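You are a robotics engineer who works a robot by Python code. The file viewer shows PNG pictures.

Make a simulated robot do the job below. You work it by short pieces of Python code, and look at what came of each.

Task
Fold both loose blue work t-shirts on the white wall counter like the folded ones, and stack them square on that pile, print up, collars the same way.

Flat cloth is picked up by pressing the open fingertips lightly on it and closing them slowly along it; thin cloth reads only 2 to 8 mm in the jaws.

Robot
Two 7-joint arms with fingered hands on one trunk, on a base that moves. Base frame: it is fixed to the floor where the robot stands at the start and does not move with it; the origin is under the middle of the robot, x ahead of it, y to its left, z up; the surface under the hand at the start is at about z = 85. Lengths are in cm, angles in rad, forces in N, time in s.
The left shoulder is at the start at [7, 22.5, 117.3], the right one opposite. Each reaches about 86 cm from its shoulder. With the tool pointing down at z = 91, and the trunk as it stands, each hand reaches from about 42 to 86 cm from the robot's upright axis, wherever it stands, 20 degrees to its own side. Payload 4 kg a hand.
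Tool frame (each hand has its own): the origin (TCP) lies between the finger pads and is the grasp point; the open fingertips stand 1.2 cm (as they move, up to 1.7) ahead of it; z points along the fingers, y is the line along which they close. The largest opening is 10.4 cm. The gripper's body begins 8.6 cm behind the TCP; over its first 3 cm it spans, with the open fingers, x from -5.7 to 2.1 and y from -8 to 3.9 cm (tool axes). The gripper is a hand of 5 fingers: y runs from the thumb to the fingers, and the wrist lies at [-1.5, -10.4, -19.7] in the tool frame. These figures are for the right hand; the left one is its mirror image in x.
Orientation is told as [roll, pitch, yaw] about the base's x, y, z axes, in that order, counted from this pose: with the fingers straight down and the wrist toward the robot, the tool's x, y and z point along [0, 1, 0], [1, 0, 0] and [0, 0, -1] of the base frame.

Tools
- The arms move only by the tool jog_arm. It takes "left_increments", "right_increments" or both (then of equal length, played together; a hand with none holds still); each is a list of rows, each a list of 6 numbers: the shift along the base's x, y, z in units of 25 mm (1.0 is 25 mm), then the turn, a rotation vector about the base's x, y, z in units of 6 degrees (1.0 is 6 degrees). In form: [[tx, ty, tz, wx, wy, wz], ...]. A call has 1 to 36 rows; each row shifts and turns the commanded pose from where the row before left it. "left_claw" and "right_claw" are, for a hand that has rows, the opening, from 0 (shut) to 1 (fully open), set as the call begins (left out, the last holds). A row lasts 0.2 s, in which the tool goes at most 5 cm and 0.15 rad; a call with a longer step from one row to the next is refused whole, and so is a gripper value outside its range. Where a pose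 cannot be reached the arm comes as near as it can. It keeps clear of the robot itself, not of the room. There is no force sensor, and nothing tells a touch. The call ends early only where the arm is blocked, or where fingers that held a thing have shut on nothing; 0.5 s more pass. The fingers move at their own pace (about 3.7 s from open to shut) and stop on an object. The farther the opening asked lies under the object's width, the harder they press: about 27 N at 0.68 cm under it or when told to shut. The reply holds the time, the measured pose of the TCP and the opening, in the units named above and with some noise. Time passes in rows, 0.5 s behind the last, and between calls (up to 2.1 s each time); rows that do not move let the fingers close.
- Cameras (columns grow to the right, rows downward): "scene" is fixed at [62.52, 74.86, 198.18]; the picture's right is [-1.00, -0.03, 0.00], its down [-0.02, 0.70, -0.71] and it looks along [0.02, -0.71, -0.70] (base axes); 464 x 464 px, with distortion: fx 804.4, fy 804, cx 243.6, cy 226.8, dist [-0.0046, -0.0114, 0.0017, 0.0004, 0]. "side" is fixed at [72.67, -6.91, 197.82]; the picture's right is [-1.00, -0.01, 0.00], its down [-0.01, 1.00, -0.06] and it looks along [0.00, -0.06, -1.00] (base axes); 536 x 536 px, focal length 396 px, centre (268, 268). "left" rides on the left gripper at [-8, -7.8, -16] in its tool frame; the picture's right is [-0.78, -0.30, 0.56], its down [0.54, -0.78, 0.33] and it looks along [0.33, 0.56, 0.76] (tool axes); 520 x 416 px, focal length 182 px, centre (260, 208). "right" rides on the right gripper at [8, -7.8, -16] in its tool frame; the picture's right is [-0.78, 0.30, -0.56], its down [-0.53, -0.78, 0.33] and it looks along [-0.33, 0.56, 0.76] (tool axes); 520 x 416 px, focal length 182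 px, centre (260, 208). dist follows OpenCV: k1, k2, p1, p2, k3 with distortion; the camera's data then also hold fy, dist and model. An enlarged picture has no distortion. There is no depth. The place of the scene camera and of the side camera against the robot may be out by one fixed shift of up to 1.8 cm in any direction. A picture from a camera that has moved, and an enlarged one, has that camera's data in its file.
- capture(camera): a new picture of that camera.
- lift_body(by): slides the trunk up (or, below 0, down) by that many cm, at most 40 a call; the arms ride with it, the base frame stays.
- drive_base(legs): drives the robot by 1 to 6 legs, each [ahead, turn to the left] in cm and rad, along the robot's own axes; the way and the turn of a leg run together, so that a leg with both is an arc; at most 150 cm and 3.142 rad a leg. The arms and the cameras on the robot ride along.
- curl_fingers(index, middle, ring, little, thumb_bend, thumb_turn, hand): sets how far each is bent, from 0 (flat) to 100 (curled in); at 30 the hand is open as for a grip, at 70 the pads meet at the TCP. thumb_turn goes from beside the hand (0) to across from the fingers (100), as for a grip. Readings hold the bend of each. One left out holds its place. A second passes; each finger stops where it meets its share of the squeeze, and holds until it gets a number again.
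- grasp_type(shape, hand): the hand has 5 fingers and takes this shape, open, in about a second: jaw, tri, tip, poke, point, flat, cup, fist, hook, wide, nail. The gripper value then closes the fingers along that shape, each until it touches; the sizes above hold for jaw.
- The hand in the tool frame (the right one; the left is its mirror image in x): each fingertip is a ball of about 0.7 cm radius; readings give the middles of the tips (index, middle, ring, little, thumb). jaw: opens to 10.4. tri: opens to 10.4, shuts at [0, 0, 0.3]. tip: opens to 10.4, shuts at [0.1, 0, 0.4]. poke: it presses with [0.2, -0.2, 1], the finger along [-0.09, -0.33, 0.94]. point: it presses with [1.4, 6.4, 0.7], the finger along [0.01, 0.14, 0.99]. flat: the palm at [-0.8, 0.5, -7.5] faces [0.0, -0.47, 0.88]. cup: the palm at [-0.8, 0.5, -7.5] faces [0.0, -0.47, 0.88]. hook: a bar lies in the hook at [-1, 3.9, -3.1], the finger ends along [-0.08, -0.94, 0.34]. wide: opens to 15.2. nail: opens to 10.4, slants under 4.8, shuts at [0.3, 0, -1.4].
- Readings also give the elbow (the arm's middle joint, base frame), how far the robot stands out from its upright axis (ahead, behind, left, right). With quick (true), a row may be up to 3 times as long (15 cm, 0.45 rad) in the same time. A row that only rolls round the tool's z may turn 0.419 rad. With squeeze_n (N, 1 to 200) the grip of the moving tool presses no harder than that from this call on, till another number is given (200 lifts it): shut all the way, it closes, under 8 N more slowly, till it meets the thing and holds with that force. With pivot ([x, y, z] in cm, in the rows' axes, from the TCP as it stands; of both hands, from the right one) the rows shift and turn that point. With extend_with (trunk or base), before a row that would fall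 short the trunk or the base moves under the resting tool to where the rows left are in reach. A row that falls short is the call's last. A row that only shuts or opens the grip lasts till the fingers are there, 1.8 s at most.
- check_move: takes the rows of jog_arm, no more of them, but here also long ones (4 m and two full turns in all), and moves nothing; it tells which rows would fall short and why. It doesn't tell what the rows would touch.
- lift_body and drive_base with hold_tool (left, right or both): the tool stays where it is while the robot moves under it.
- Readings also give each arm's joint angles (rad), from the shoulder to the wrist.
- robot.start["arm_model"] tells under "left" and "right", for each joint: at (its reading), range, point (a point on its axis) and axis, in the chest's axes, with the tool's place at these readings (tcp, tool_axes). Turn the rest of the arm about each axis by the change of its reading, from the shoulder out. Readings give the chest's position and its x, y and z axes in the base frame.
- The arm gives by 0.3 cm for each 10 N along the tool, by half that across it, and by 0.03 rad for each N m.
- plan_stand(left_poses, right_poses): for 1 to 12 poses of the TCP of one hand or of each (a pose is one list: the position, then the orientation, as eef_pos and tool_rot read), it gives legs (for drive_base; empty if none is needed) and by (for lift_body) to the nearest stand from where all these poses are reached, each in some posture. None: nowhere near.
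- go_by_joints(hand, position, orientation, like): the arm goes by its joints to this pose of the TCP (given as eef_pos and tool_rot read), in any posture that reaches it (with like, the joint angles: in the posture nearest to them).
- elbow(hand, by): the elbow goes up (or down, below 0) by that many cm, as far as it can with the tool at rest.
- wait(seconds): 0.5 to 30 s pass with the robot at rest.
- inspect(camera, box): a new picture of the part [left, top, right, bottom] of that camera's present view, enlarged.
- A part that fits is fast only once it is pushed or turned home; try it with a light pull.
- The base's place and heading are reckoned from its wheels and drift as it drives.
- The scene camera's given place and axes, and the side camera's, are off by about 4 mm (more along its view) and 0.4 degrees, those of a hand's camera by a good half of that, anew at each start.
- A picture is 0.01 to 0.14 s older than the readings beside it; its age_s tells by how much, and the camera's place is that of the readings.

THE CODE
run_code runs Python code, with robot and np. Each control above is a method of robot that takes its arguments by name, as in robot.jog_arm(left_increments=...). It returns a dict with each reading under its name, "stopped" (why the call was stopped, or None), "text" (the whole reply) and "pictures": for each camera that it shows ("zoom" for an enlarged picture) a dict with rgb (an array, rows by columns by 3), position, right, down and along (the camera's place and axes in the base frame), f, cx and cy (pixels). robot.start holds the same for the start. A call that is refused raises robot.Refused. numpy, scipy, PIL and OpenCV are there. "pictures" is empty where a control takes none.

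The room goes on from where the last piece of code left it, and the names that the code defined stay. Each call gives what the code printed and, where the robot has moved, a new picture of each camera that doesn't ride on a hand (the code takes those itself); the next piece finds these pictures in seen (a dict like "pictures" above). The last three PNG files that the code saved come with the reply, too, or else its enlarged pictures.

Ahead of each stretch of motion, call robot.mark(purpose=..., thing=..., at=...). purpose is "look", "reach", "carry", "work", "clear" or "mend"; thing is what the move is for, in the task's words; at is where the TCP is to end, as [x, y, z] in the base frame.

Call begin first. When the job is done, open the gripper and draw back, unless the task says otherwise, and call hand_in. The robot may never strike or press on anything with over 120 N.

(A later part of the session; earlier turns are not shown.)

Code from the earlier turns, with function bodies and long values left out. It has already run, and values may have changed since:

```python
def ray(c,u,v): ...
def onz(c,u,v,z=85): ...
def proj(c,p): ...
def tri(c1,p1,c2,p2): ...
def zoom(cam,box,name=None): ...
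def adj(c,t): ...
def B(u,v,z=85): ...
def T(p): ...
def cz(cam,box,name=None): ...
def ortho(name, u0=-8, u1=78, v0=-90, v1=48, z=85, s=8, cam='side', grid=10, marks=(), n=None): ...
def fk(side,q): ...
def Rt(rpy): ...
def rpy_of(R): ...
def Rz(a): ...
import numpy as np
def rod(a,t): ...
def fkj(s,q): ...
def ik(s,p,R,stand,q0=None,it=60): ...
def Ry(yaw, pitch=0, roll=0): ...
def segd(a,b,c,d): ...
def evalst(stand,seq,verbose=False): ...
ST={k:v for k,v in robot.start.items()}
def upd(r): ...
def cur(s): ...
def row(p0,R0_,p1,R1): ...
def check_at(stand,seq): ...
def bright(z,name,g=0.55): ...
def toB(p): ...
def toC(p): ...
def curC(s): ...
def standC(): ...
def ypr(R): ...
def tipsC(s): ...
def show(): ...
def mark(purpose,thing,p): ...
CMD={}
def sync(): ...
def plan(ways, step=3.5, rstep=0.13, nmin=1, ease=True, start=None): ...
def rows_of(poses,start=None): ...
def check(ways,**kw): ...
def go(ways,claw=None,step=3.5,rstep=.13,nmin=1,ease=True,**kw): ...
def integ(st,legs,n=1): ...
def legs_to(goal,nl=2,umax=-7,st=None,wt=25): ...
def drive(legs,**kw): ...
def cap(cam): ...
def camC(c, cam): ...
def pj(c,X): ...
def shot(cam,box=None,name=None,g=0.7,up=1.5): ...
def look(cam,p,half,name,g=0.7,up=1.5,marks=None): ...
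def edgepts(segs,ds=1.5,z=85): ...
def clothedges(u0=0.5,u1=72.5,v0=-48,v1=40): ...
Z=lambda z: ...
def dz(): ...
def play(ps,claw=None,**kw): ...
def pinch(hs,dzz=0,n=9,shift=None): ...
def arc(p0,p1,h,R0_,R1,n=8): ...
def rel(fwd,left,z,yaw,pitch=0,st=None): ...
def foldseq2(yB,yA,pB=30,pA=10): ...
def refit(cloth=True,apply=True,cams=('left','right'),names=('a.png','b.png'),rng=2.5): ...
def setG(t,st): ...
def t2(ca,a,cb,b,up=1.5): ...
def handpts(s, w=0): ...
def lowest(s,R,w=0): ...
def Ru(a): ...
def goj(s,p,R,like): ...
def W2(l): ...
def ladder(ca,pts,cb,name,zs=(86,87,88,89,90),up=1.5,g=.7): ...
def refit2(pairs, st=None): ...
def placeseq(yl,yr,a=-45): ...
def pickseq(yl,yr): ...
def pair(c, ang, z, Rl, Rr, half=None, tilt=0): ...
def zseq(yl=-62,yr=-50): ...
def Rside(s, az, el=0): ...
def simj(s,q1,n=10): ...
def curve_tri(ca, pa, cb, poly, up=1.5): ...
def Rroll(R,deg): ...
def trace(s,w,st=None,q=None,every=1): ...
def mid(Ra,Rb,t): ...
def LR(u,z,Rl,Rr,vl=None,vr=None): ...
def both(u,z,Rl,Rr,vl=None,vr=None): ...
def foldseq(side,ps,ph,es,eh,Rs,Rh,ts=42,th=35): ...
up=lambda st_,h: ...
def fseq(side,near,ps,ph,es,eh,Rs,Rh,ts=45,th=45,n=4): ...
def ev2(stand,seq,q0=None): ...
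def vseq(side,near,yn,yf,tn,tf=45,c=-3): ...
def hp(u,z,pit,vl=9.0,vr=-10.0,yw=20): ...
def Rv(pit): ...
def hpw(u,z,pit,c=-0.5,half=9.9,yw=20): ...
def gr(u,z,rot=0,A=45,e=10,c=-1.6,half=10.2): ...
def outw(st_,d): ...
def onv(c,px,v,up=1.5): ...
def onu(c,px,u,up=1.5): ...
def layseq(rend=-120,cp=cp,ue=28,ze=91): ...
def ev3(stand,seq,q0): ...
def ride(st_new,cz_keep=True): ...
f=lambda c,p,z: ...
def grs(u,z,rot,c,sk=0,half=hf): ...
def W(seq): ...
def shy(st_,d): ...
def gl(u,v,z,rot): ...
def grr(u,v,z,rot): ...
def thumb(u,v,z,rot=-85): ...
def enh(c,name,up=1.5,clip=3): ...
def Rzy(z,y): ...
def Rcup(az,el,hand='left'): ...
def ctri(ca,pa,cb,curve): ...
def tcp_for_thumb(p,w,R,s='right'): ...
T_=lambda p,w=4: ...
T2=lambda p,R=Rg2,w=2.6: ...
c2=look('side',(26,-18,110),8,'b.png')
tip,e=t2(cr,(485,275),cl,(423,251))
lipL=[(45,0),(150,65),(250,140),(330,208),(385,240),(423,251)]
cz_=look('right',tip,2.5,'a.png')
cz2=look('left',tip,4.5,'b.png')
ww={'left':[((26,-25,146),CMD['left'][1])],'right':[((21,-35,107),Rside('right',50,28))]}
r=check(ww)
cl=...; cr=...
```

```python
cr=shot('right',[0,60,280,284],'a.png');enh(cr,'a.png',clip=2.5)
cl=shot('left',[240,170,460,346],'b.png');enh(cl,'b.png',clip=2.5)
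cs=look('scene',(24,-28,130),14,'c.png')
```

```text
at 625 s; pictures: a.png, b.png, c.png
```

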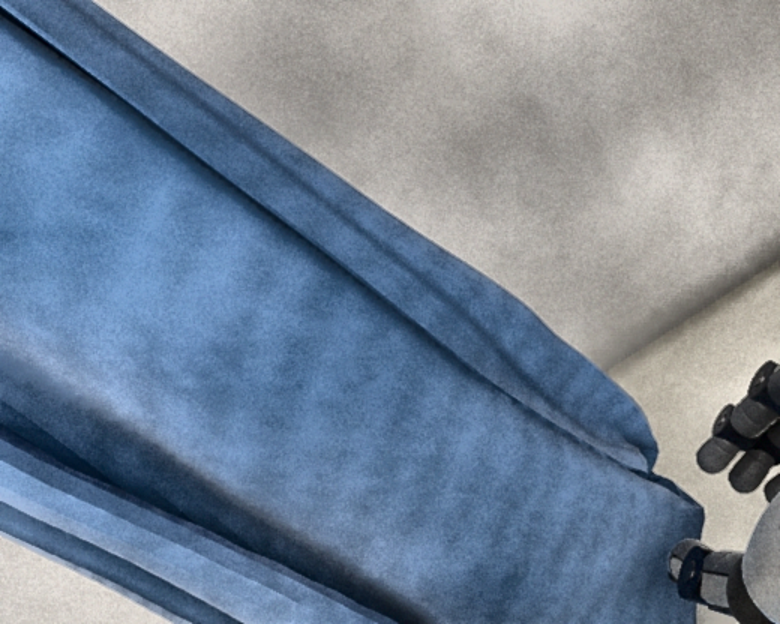

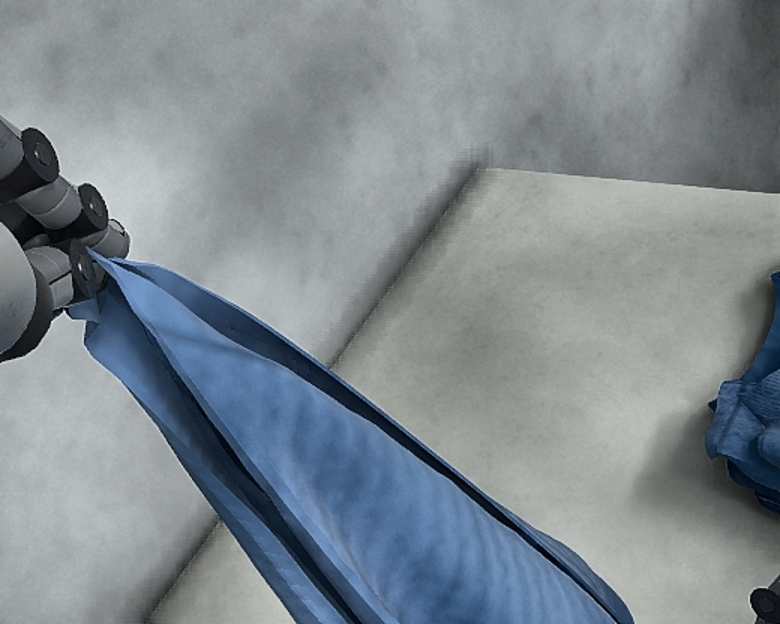

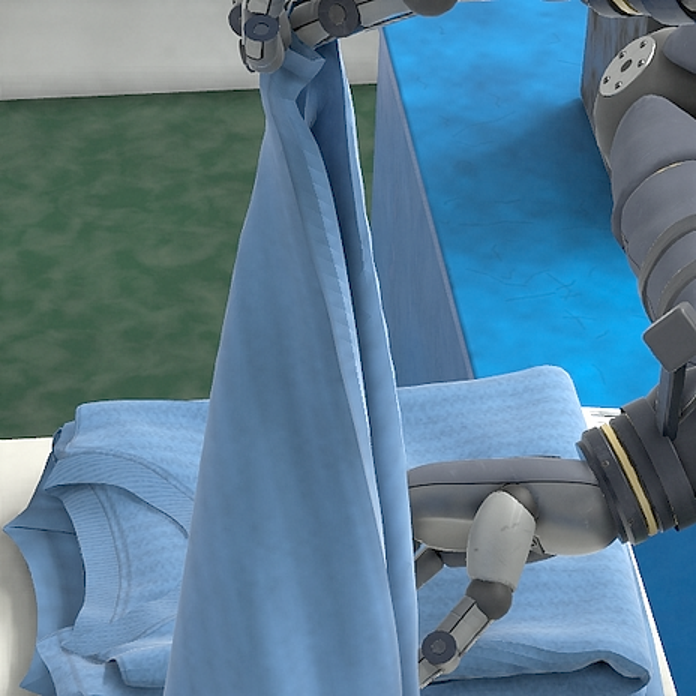

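```python
lipL=[(150,265),(215,293),(270,328),(330,368),(400,425),(460,470),(520,520),(580,577),(620,620)]
rollL=[(150,278),(215,328),(290,372),(380,428),(460,488),(520,533),(580,587)]
pts=[]
for q in[(0,8),(150,122),(300,238),(450,350),(560,425)]:
    p,e=curve_tri(cr,q,cl,lipL);px,d=pj(cl,p);px=px[0]*1.5
    rl=np.vstack([np.linspace(rollL[i],rollL[i+1],40) for i in range(len(rollL)-1)]);gap=np.linalg.norm(rl-px,axis=1).min()/1.5*d[0]/cl['f']
    print(q,p,e,'gap',round(gap,2));pts.append(p)
print(cl['position'],cr['position'])
pl=CMD['left'][0]
for q,g in[((270,328),(255,352)),((330,368),(318,388)),((400,425),(392,436))]:
    o,d=ray(cl,q[0]/1.5,q[1]/1.5);a=pl;b=pts[1]
    M=np.column_stack([d,-(b-a)]);t=np.linalg.lstsq(M,a-o,rcond=None)[0];p=o+t[0]*d
    print(q,np.round(p,1),'gap',np.linalg.norm(np.array(q)-g)/1.5*(p-o)@cl['along']/cl['f'])
```

```text
(0, 8) [ 24.2 -29.9 126. ] 0.4 gap 0.42
(150, 122) [ 24.2 -30.1 123.7] 0.3 gap 0.29
(300, 238) [ 24.1 -30.5 120.6] 0.1 gap 0.34
(450, 350) [ 24.3 -30.9 116.2] 0.2 gap 2.15
(560, 425) [ 26.2 -30.9 110.5] 26.1 gap 3.38
[  8.68 -22.51 154.7 ] [  8.37 -37.71 121.71]
(270, 328) [ 25.4 -27.6 139.6] gap 0.9282568258062132
(330, 368) [ 25.1 -28.3 136.8] gap 0.7938270409259411
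(400, 425) [ 24.9 -28.8 132.9] gap 0.4854838442417408
at 625 s; pictures: none, as the robot has not moved
```

```python
Ra=Rside('right',48,12);Rb=Rside('right',48,38)
ent=[T2((20.5,-31.5,130.5),Ra,3.5),T2((22.6,-28.3,132.5),Ra,3.5),T2((24.8,-27.3,132.8),Ra,3.5),T2((28.6,-27.3,132.2),Ra,3.5)]
run=[T2((29.6,-28.8,126),mid(Ra,Rb,.6),3.5),T2((30,-30,118),Rb,3.5),T2((31,-31,110),Rb,3.5),T2((31,-31,103),Rb,3.5)]
ww={'right':ent+run}
r=check(ww);print(r);trace('right',ww,every=2)
if 'every' in r:
    mark('mend','second hem corner of t-shirt 2',ent[-1][0])
    go({'right':ent[:1]},claw={'right':3.5},step=3)
    show()
    mk=[(22.6,-28.3,132.5),(24.8,-27.3,132.8),(28.6,-27.3,132.2)]
    cr=look('right',(24,-28.5,131),6,'a.png',marks=mk);cl=look('left',(24,-28.5,131),6,'b.png',marks=mk)
```

```text
every row is in reach
[ 21.  -35.  108.7] 0.0 [ 0.71  0.5  -1.47  2.18 -0.41 -1.46  2.64] elb [ -0.4 -73.1 113.4] wr [  1.2 -42.2 116.4]
[ 21.1 -34.9 115.6] 0.0 [ 0.78  0.48 -1.39  2.3  -0.33 -1.56  2.59] elb [  1.4 -72.5 114.8] wr [  1.  -42.3 122.1]
[ 21.3 -34.6 122.4] 0.0 [ 0.86  0.42 -1.3   2.37 -0.26 -1.65  2.54] elb [  3.7 -71.  116.3] wr [  0.9 -42.1 127.5]
[ 22.  -33.7 129.2] 0.0 [ 0.95  0.34 -1.2   2.38 -0.21 -1.72  2.52] elb [  6.2 -68.5 118.2] wr [  1.2 -41.3 132.3]
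[ 25.1 -29.6 132.7] 0.0 [ 1.05  0.2  -1.15  2.22 -0.16 -1.7   2.5 ] elb [  8.8 -64.  120.2] wr [  4.3 -37.2 135.4]
[ 30.7 -29.3 131.6] 0.0 [ 1.08  0.21 -1.12  2.04 -0.08 -1.56  2.47] elb [  9.2 -64.4 121.2] wr [  9.9 -36.8 135.3]
[ 31.4 -30.8 125.2] 0.0 [ 1.07  0.25 -1.15  2.    0.06 -1.6   2.36] elb [  8.8 -65.6 121. ] wr [ 11.6 -37.2 133.4]
[ 31.7 -31.8 118.5] 0.0 [ 1.02  0.27 -1.21  1.93  0.09 -1.58  2.32] elb [  7.9 -66.2 119.7] wr [ 12.9 -37.1 129.3]
[ 32.7 -32.8 111.7] 0.0 [ 0.93  0.31 -1.28  1.85 -0.01 -1.44  2.38] elb [  5.9 -67.6 117.2] wr [ 13.9 -38.  122.7]
[ 32.7 -32.8 104.9] 0.0 [ 0.84  0.32 -1.34  1.74 -0.13 -1.3   2.46] elb [  4.  -67.5 114.9] wr [ 14.  -38.1 115.8]
t 627.6 stopped None stand [-26.31 -35.94  -1.25 135.98]
  left [ 26.   -24.87 146.11] [-35.06  35.18  -0.11] w 0.0 q [1.391, 0.787, -0.572, 2.089, 1.171, -1.339, 0.546]
  right [ 22.28 -33.24 130.7 ] [-42.11   0.4   77.58] w 3.26 q [0.974, 0.302, -1.182, 2.367, -0.208, -1.738, 2.505]
at 628 s; pictures: scene, side, a.png, b.png
```

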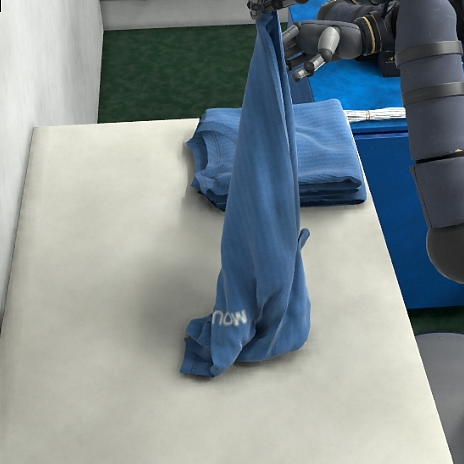

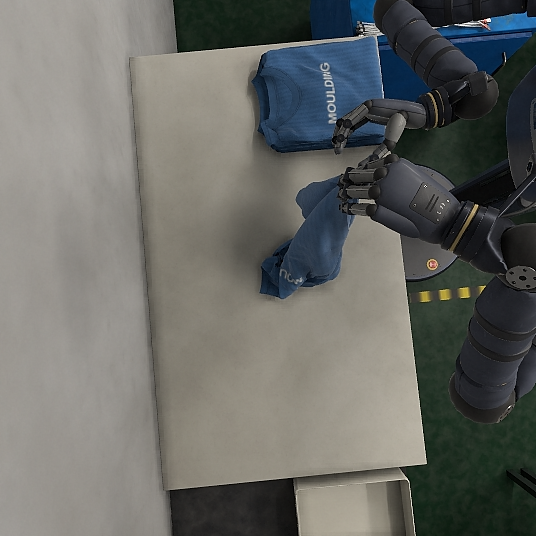

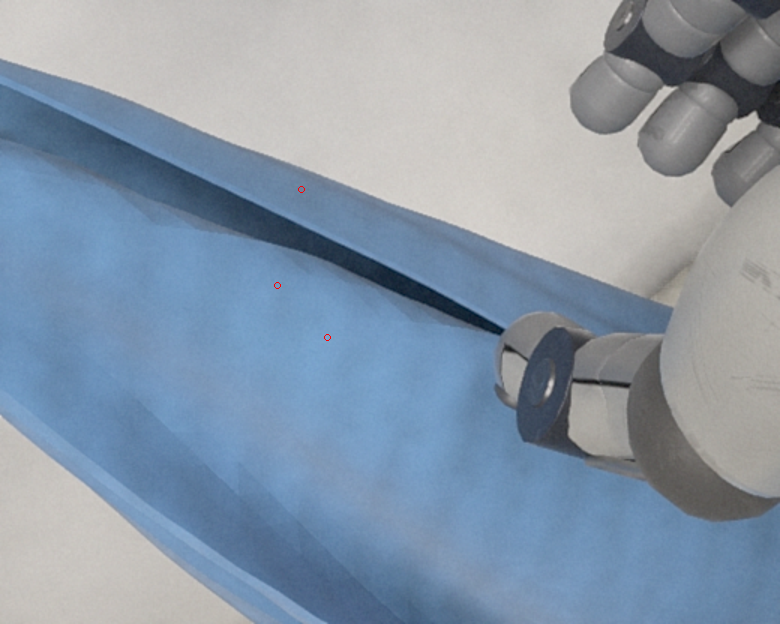

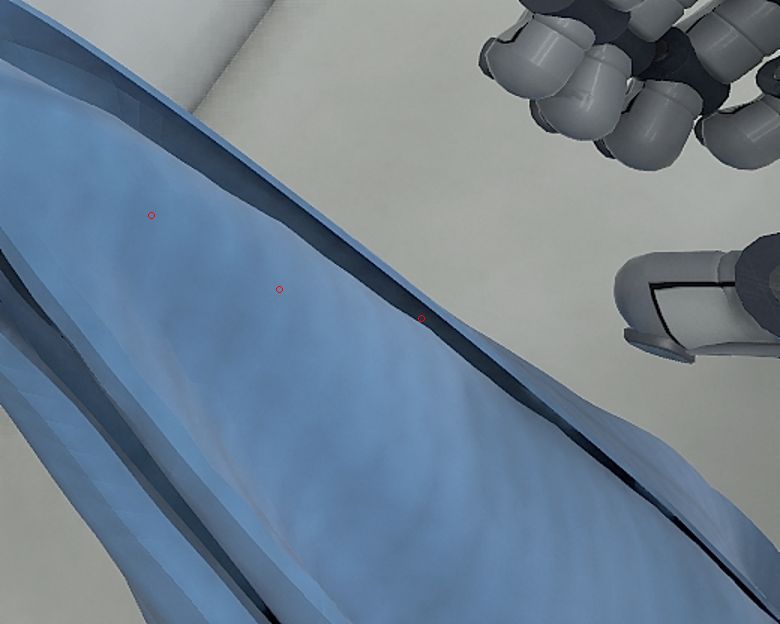

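```python
lipL=[(35,2),(190,117),(330,225),(450,318),(560,410),(680,520),(778,620)]
rollL=[(0,62),(120,120),(285,225),(420,318),(550,420)]
for q in[(0,76),(150,150),(300,221),(450,303)]:print(q,curve_tri(cr,q,cl,lipL))
for q in[(0,142),(150,200),(300,250),(450,320)]:print('roll',q,curve_tri(cr,q,cl,rollL))
```

```text
(0, 76) (array([ 25.1, -27.8, 139.1]), np.float64(1.2))
(150, 150) (array([ 24.8, -28.3, 136.5]), np.float64(0.8))
(300, 221) (array([ 24.6, -28.8, 133.5]), np.float64(0.9))
(450, 303) (array([ 24.2, -29.3, 130.2]), np.float64(0.8))
roll (0, 142) (array([ 24.5, -27.1, 138.4]), np.float64(1.4))
roll (150, 200) (array([ 24.5, -27.6, 135.9]), np.float64(1.4))
roll (300, 250) (array([ 24.6, -28.3, 133.1]), np.float64(1.0))
roll (450, 320) (array([ 24.2, -29. , 129.9]), np.float64(0.6))
at 628 s; pictures: none, as the robot has not moved
```

```python
w_=3.3
go({'right':[T2((21.8,-28.2,134),Ra,w_),T2((24.3,-26.9,135),Ra,w_),T2((26.5,-26.9,134.6),Ra,w_),T2((28.8,-27.6,133),Ra,w_)]},step=1.3)
show();print(tipsC('right')[4])
cr=look('right',(26,-28.5,131),6,'a.png');cl=look('left',(26,-28.5,131),6,'b.png')
```

```text
t 630.6 stopped None stand [-26.31 -35.94  -1.25 136.03]
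  left [ 26.   -24.91 146.11] [-35.06  35.18   0.  ] w 0.0 q [1.391, 0.787, -0.572, 2.091, 1.171, -1.337, 0.546]
  right [ 30.54 -29.26 133.15] [-42.22   0.4   77.69] w 3.28 q [1.061, 0.188, -1.096, 2.046, -0.124, -1.546, 2.468]
[ 28.82 -27.33 133.05]
at 631 s; pictures: scene, side, a.png, b.png
```

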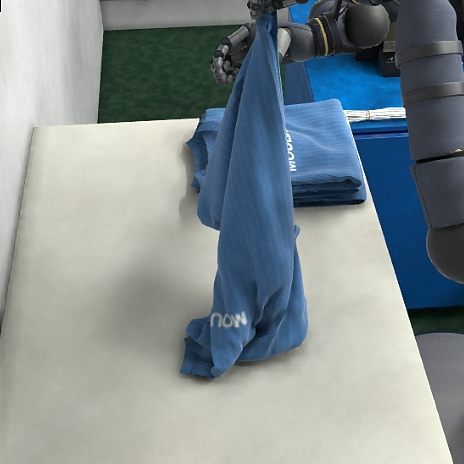

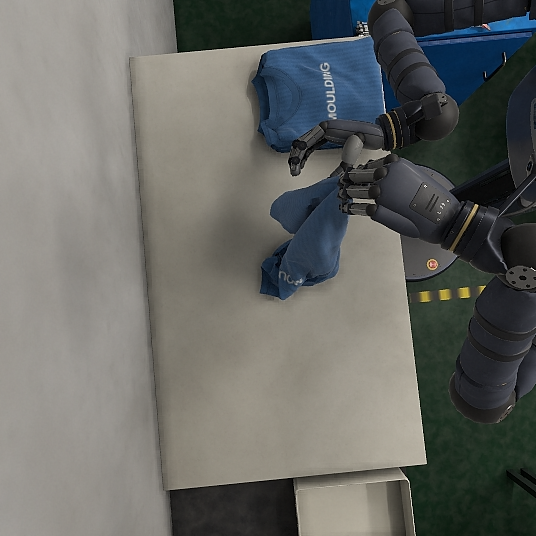

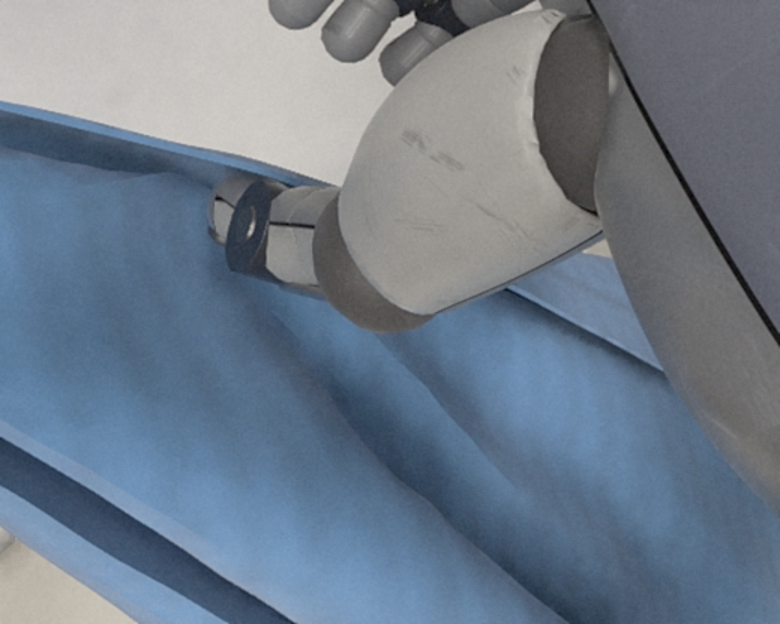

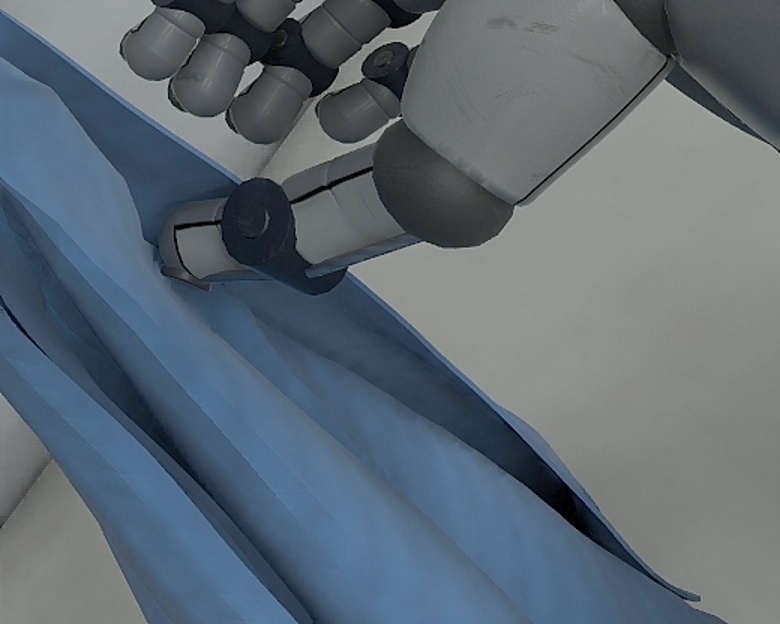

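```python
go({'right':[T2((29.2,-29.4,131),mid(Ra,Rb,.3),w_),T2((29.8,-31,126.5),mid(Ra,Rb,.7),w_)]},step=1.2,rstep=.08)
show();print(tipsC('right')[4])
cr=look('right',(28,-31,123),7,'a.png');cl=look('left',(28,-31,123),8,'b.png')
```

```text
t 633.9 stopped None stand [-26.31 -35.94  -1.25 136.02]
  left [ 25.99 -24.92 146.13] [-35.06  35.18   0.  ] w 0.0 q [1.391, 0.787, -0.572, 2.089, 1.171, -1.339, 0.546]
  right [ 31.55 -32.71 126.76] [-41.93   0.29  59.47] w 3.28 q [1.084, 0.271, -1.096, 2.021, 0.117, -1.63, 2.3]
[ 29.8  -30.82 126.59]
at 635 s; pictures: scene, side, a.png, b.png
```

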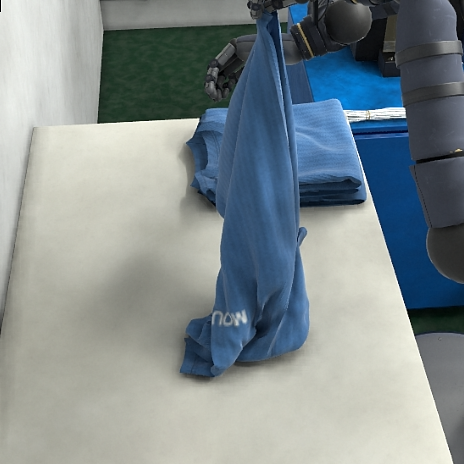

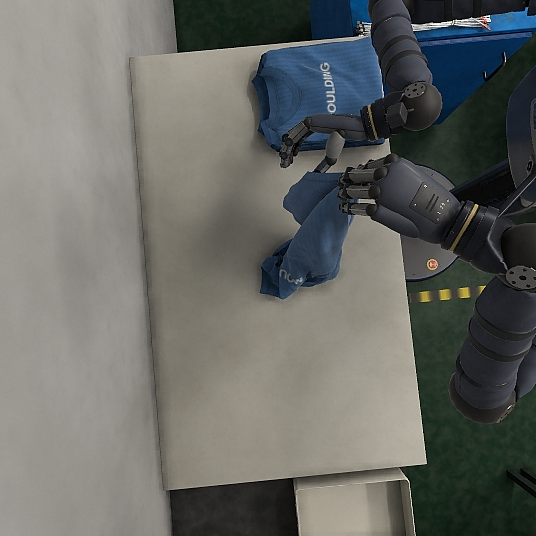

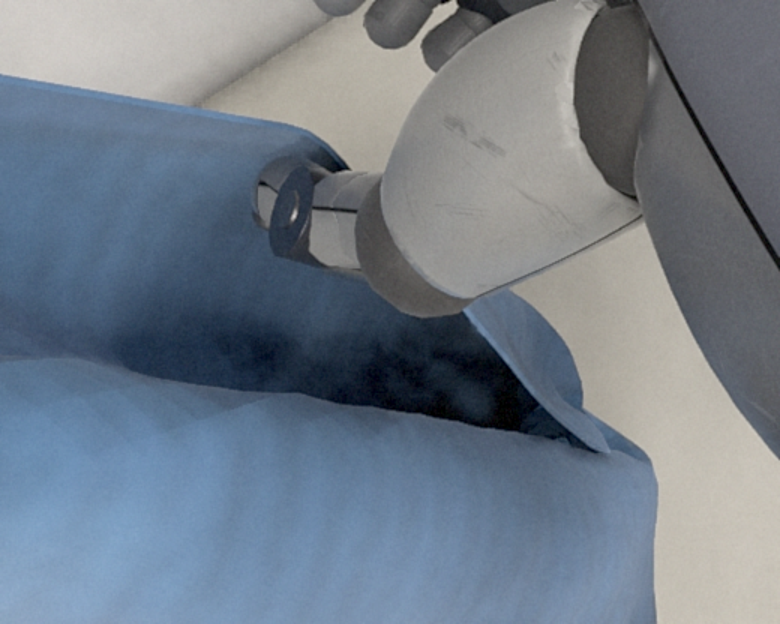

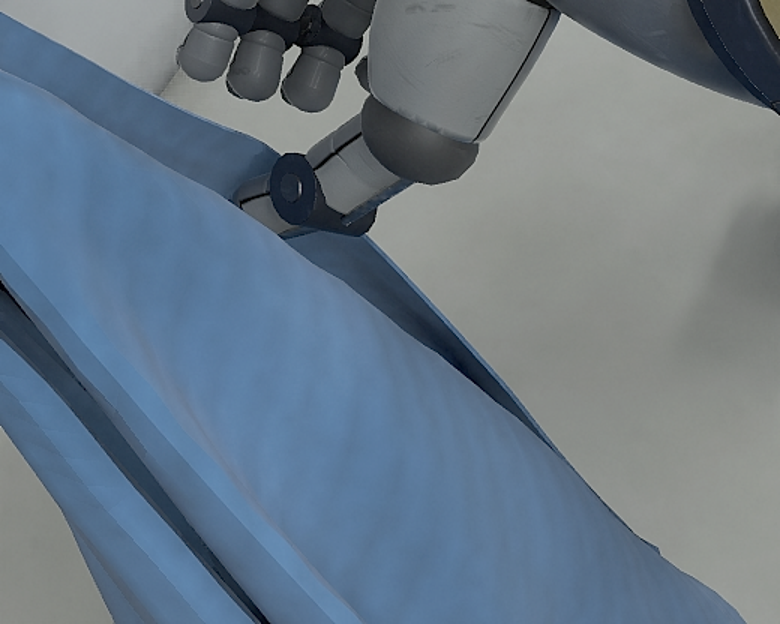

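```python
print('tip',t2(cr,(608,450),cl,(660,550)),'lip',curve_tri(cr,(490,340),cl,[(368,238),(450,325),(560,455),(660,550)]),curve_tri(cr,(545,400),cl,[(368,238),(450,325),(560,455),(660,550)]))
go({'right':[T2((30.2,-30.4,121),Rb,w_),T2((30.6,-30.4,115),Rb,w_),T2((31.2,-30.6,110),Rb,w_)]},step=1.4,rstep=.08)
show();print(tipsC('right')[4])
cr=look('right',(28,-31,109),6,'a.png');cl=look('left',(28,-31,110),8,'b.png');c2=look('side',(29,-31,109),8,'c.png')
```

```text
tip (array([ 27.3, -32.8, 108.4]), np.float64(0.4)) lip (array([ 28.2, -32.2, 118.5]), np.float64(1.0)) (array([ 27.8, -32.3, 113.4]), np.float64(0.4))
t 637.8 stopped None stand [-26.31 -35.94  -1.25 135.97]
  left [ 26.01 -24.91 146.11] [-35.06  35.12   0.  ] w 0.0 q [1.393, 0.787, -0.572, 2.089, 1.171, -1.339, 0.546]
  right [ 32.93 -32.2  110.26] [-41.82   0.11  51.91] w 3.28 q [0.902, 0.288, -1.286, 1.81, -0.044, -1.407, 2.379]
[ 31.15 -30.34 110.07]
at 638 s; pictures: scene, side, a.png, b.png, c.png
```

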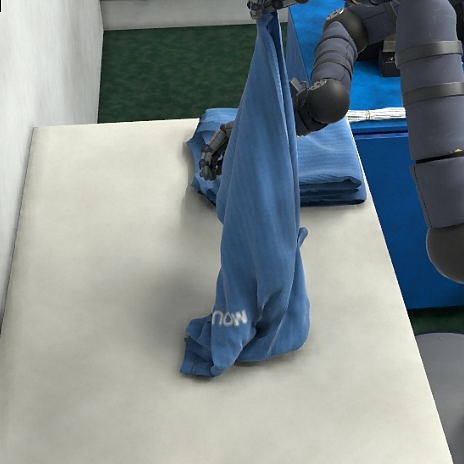

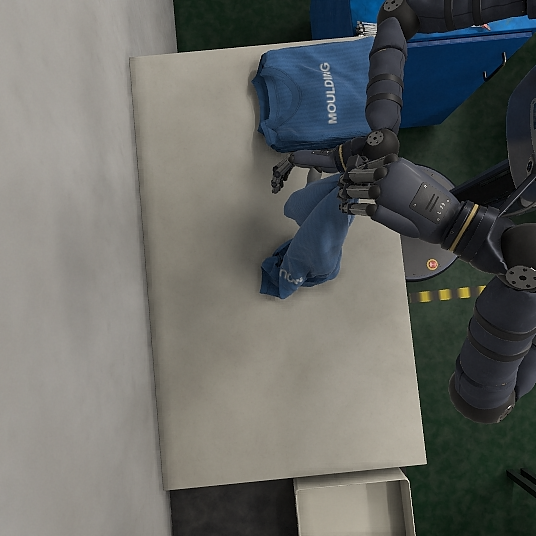

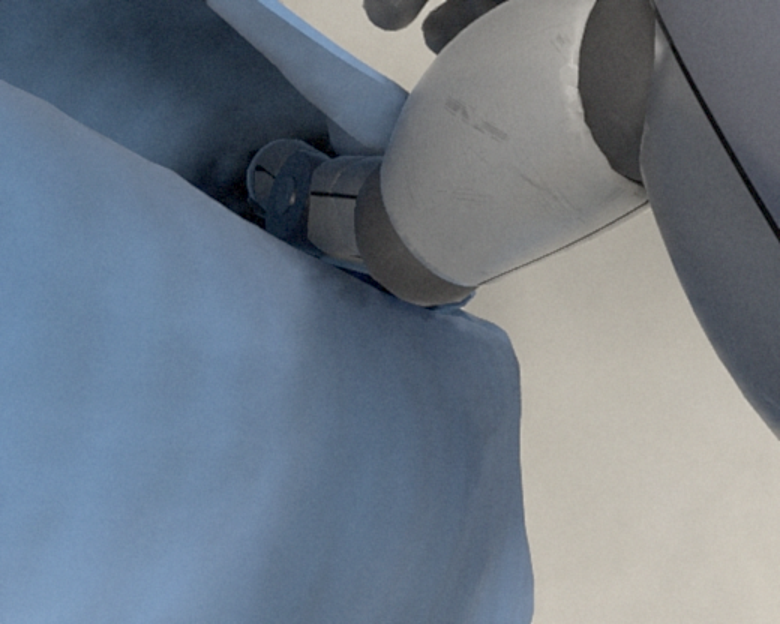

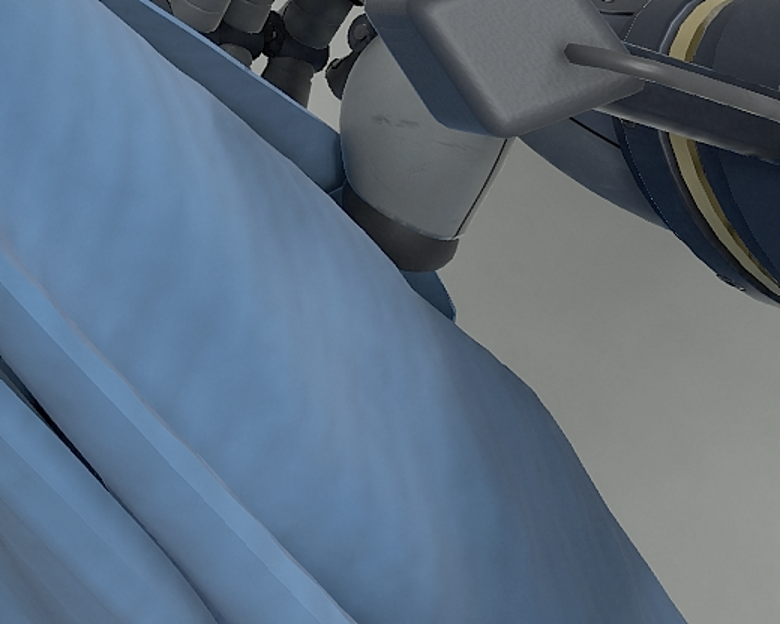

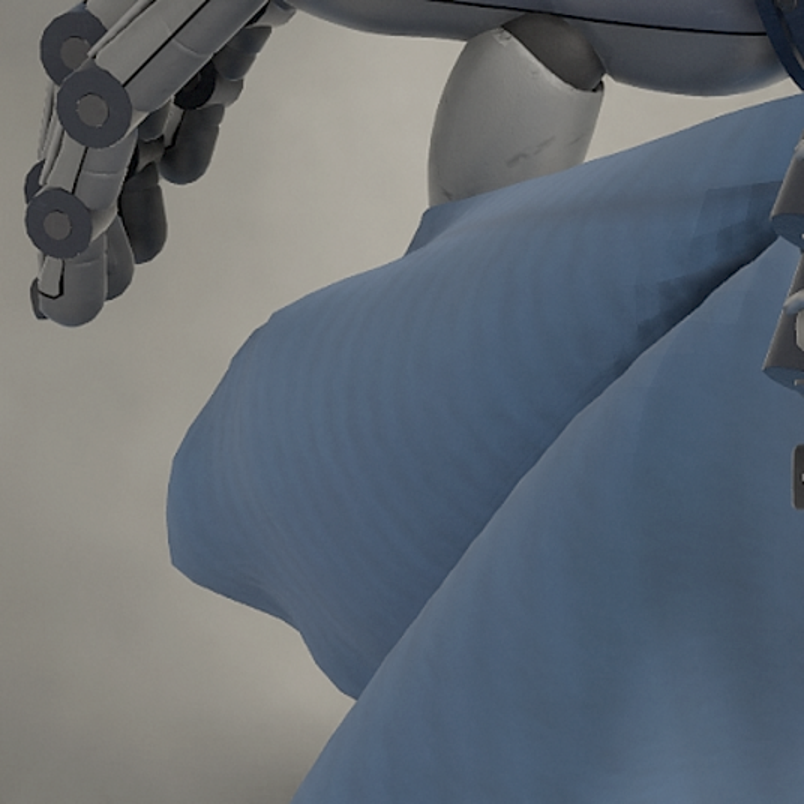

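```python
go({'right':[T2((31.4,-32,106.5),Rb,w_),T2((31,-36,104.6),Rb,w_)]},step=1.2,rstep=.08)
show();print(tipsC('right')[4],np.linalg.norm(tipsC('right')[4]-CMD['left'][0]))
cr=look('right',(28,-35,105),6,'a.png');cl=look('left',(28,-35,106),8,'b.png');c2=look('side',(29,-35,105),8,'c.png')
```

```text
t 640.0 stopped None stand [-26.31 -35.94  -1.25 135.96]
  left [ 26.   -24.92 146.12] [-35.06  35.12   0.  ] w 0.0 q [1.393, 0.787, -0.572, 2.089, 1.171, -1.339, 0.546]
  right [ 32.72 -37.61 104.86] [-41.82   0.11  51.91] w 3.28 q [0.805, 0.442, -1.302, 1.822, -0.113, -1.251, 2.431]
[ 30.95 -35.74 104.67] 42.99133261225961
at 641 s; pictures: scene, side, a.png, b.png, c.png
```

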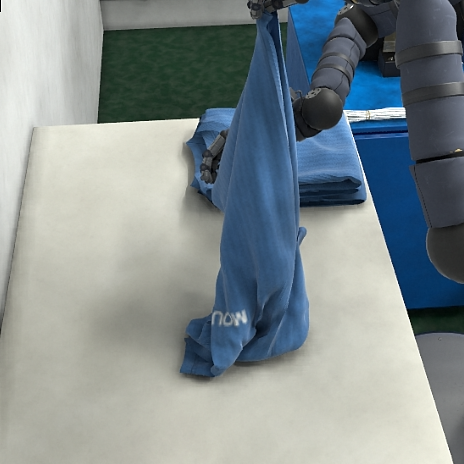

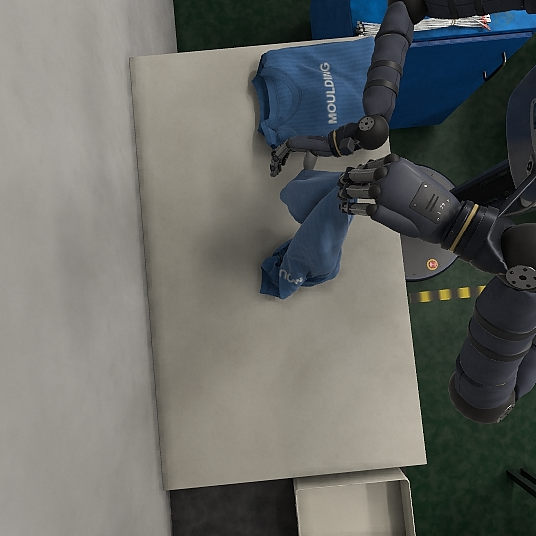

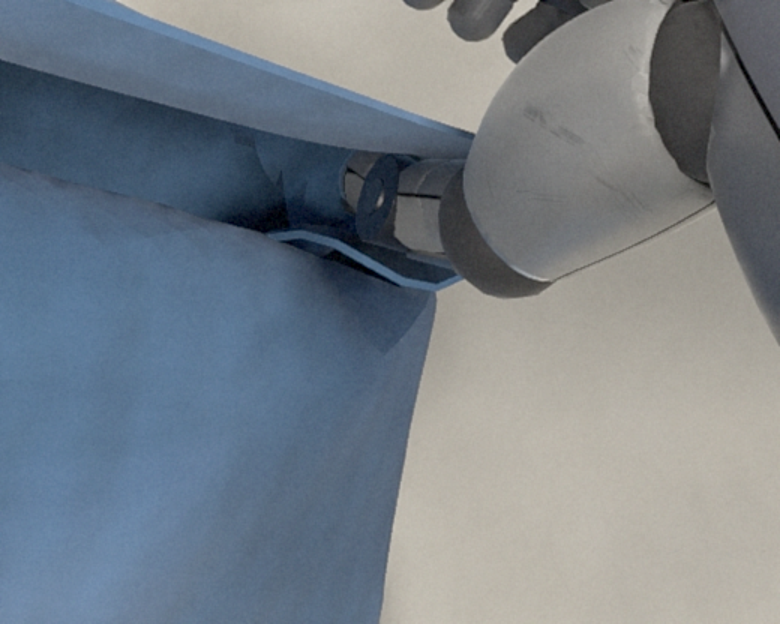

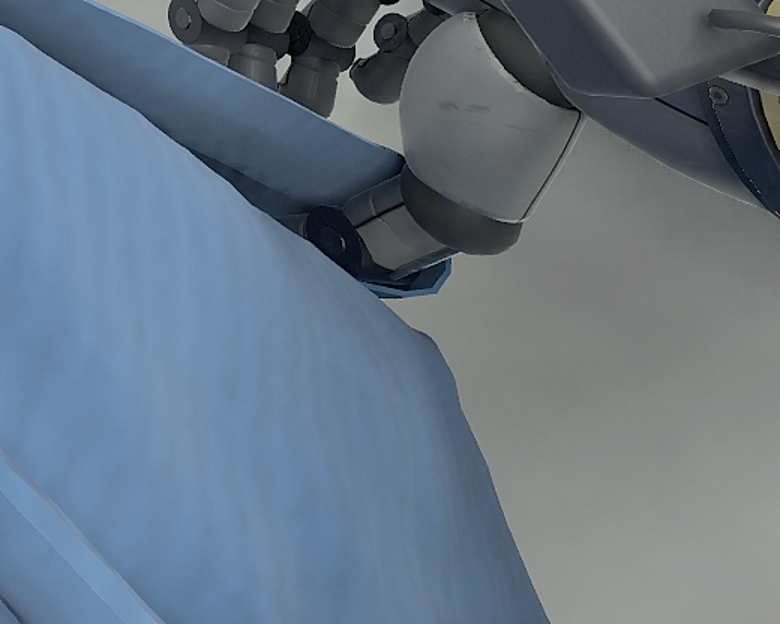

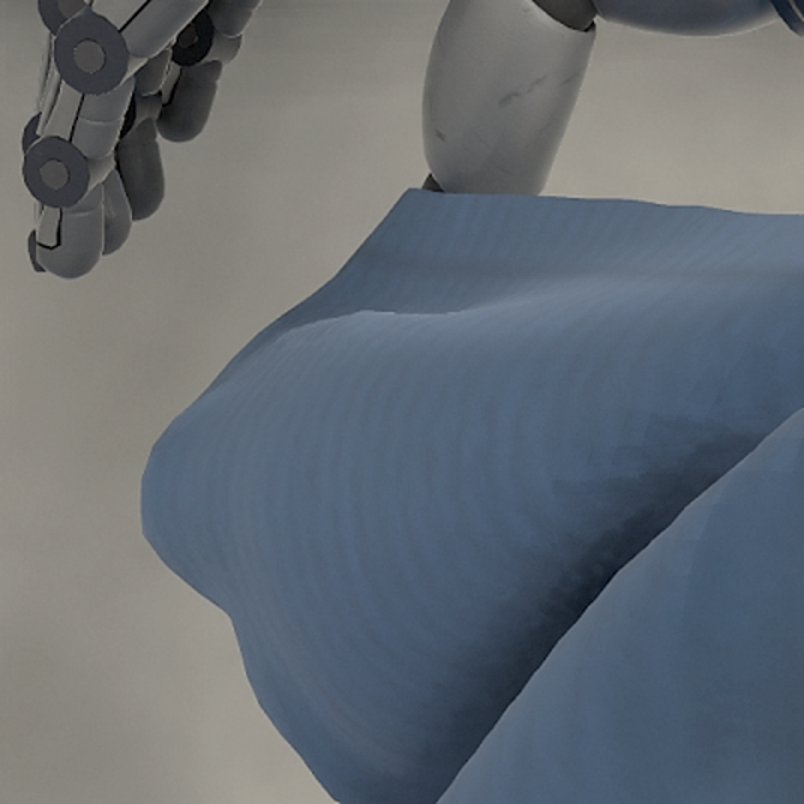

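```python
pl=CMD['left'][0];th=tipsC('right')[4];pr,Rr=curC('right')
for a,b in[((437,287),(440,290)),((410,283),(385,296)),((473,135),(404,157))]:
    p,e=t2(cr,a,cl,b);print(p,e,'dist',np.linalg.norm(p-pl),'tool',np.round(Rr.T@(p-pr),1))
print(th,Rr)
```

```text
[ 27.5 -36.1 106.2] 0.18 dist 41.34610017885604 tool [-0.4 -4.9 -2.7]
[ 28.5 -35.5 105.1] 0.31 dist 42.30023640595878 tool [-0.6 -4.6 -1.1]
[ 28.1 -37.9 109.2] 0.27 dist 39.05201659325674 tool [ 1.4 -3.2 -5.3]
[ 30.95 -35.74 104.67] [[ 0.41  0.75  0.53]
 [ 0.46 -0.67  0.59]
 [ 0.79  0.   -0.62]]
at 641 s; pictures: none, as the robot has not moved
```

```python
go({'right':[T2((30.4,-37.6,102.2),Rb,w_)]},step=.9,rstep=.08)
show();print(tipsC('right')[4],np.linalg.norm(tipsC('right')[4]-CMD['left'][0]))
cr=look('right',(28,-37,104),5.5,'a.png');cl=look('left',(28,-37,104),7,'b.png');c2=look('side',(29,-37,103),8,'c.png')
```

```text
t 642.0 stopped None stand [-26.31 -35.94  -1.25 135.92]
  left [ 26.  -24.9 146.1] [-35.06  35.12   0.  ] w 0.0 q [1.393, 0.787, -0.572, 2.087, 1.171, -1.339, 0.546]
  right [ 32.07 -39.19 102.49] [-41.82   0.11  51.91] w 3.46 q [0.77, 0.485, -1.326, 1.819, -0.157, -1.203, 2.475]
[ 30.33 -37.35 102.3 ] 45.62056130155909
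at 642 s; pictures: scene, side, a.png, b.png, c.png
```

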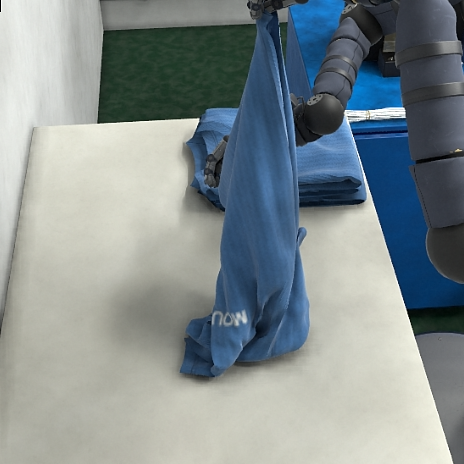

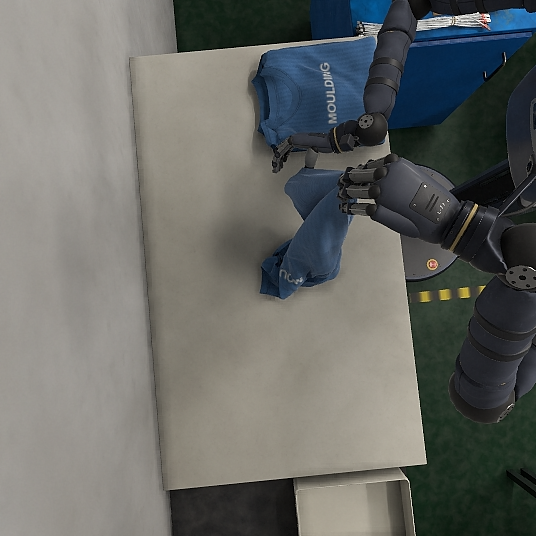

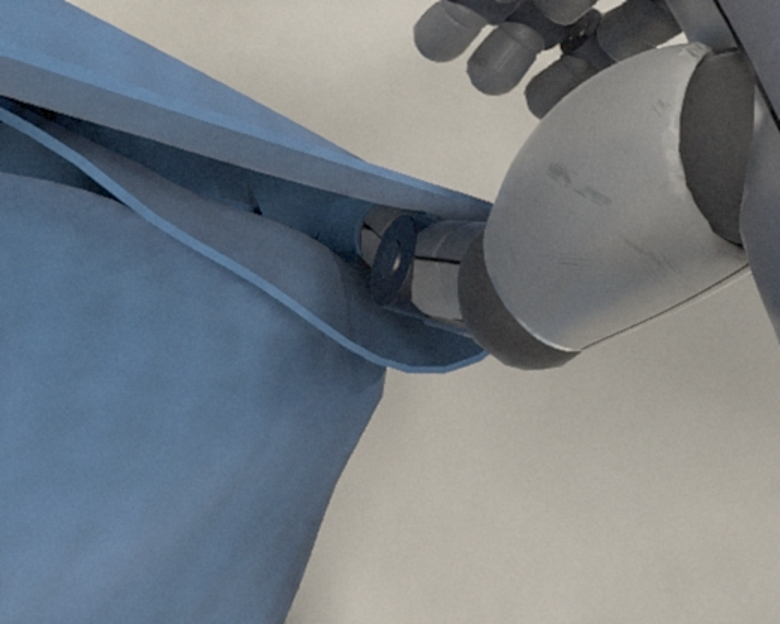

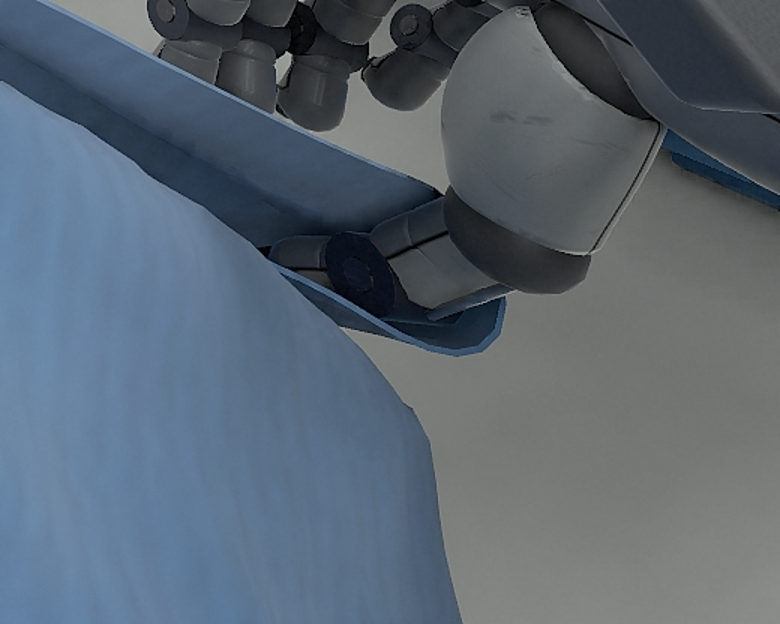

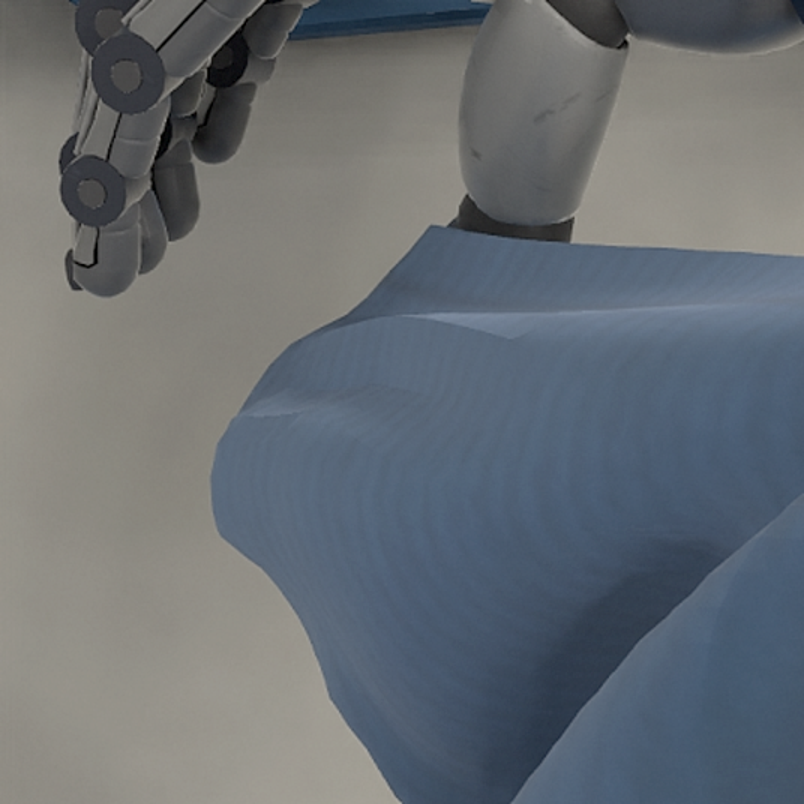

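```python
go({'right':[T2((29.1,-37.9,103.0),Rb,w_)]},step=.9,rstep=.08)
cr0=look('right',(28,-37,104),5.5,'c.png')
pinch(['right'],n=7,shift={'right':-1.5*Rb[:,1]})
show();print(ST['right_fingertips'])
pr=CMD['right'][0]
cr=look('right',pr,5,'a.png');cl=look('left',pr,7,'b.png')
```

```text
t 645.3 stopped None stand [-26.31 -35.94  -1.25 135.92]
  left [ 26.   -24.91 146.11] [-35.06  35.12   0.  ] w 0.0 q [1.393, 0.787, -0.572, 2.087, 1.173, -1.34, 0.546]
  right [ 29.73 -38.53 103.29] [-41.82   0.11  51.91] w 0.0 q [0.742, 0.487, -1.325, 1.901, -0.18, -1.276, 2.468]
[[0.56, 0.44, 0.51], [-1.06, 0.27, 0.38], [-2.57, 0.01, 0.0], [-4.33, 0.13, -1.18], [0.0, -0.52, 0.33]]
at 646 s; pictures: scene, side, c.png, a.png, b.png
```

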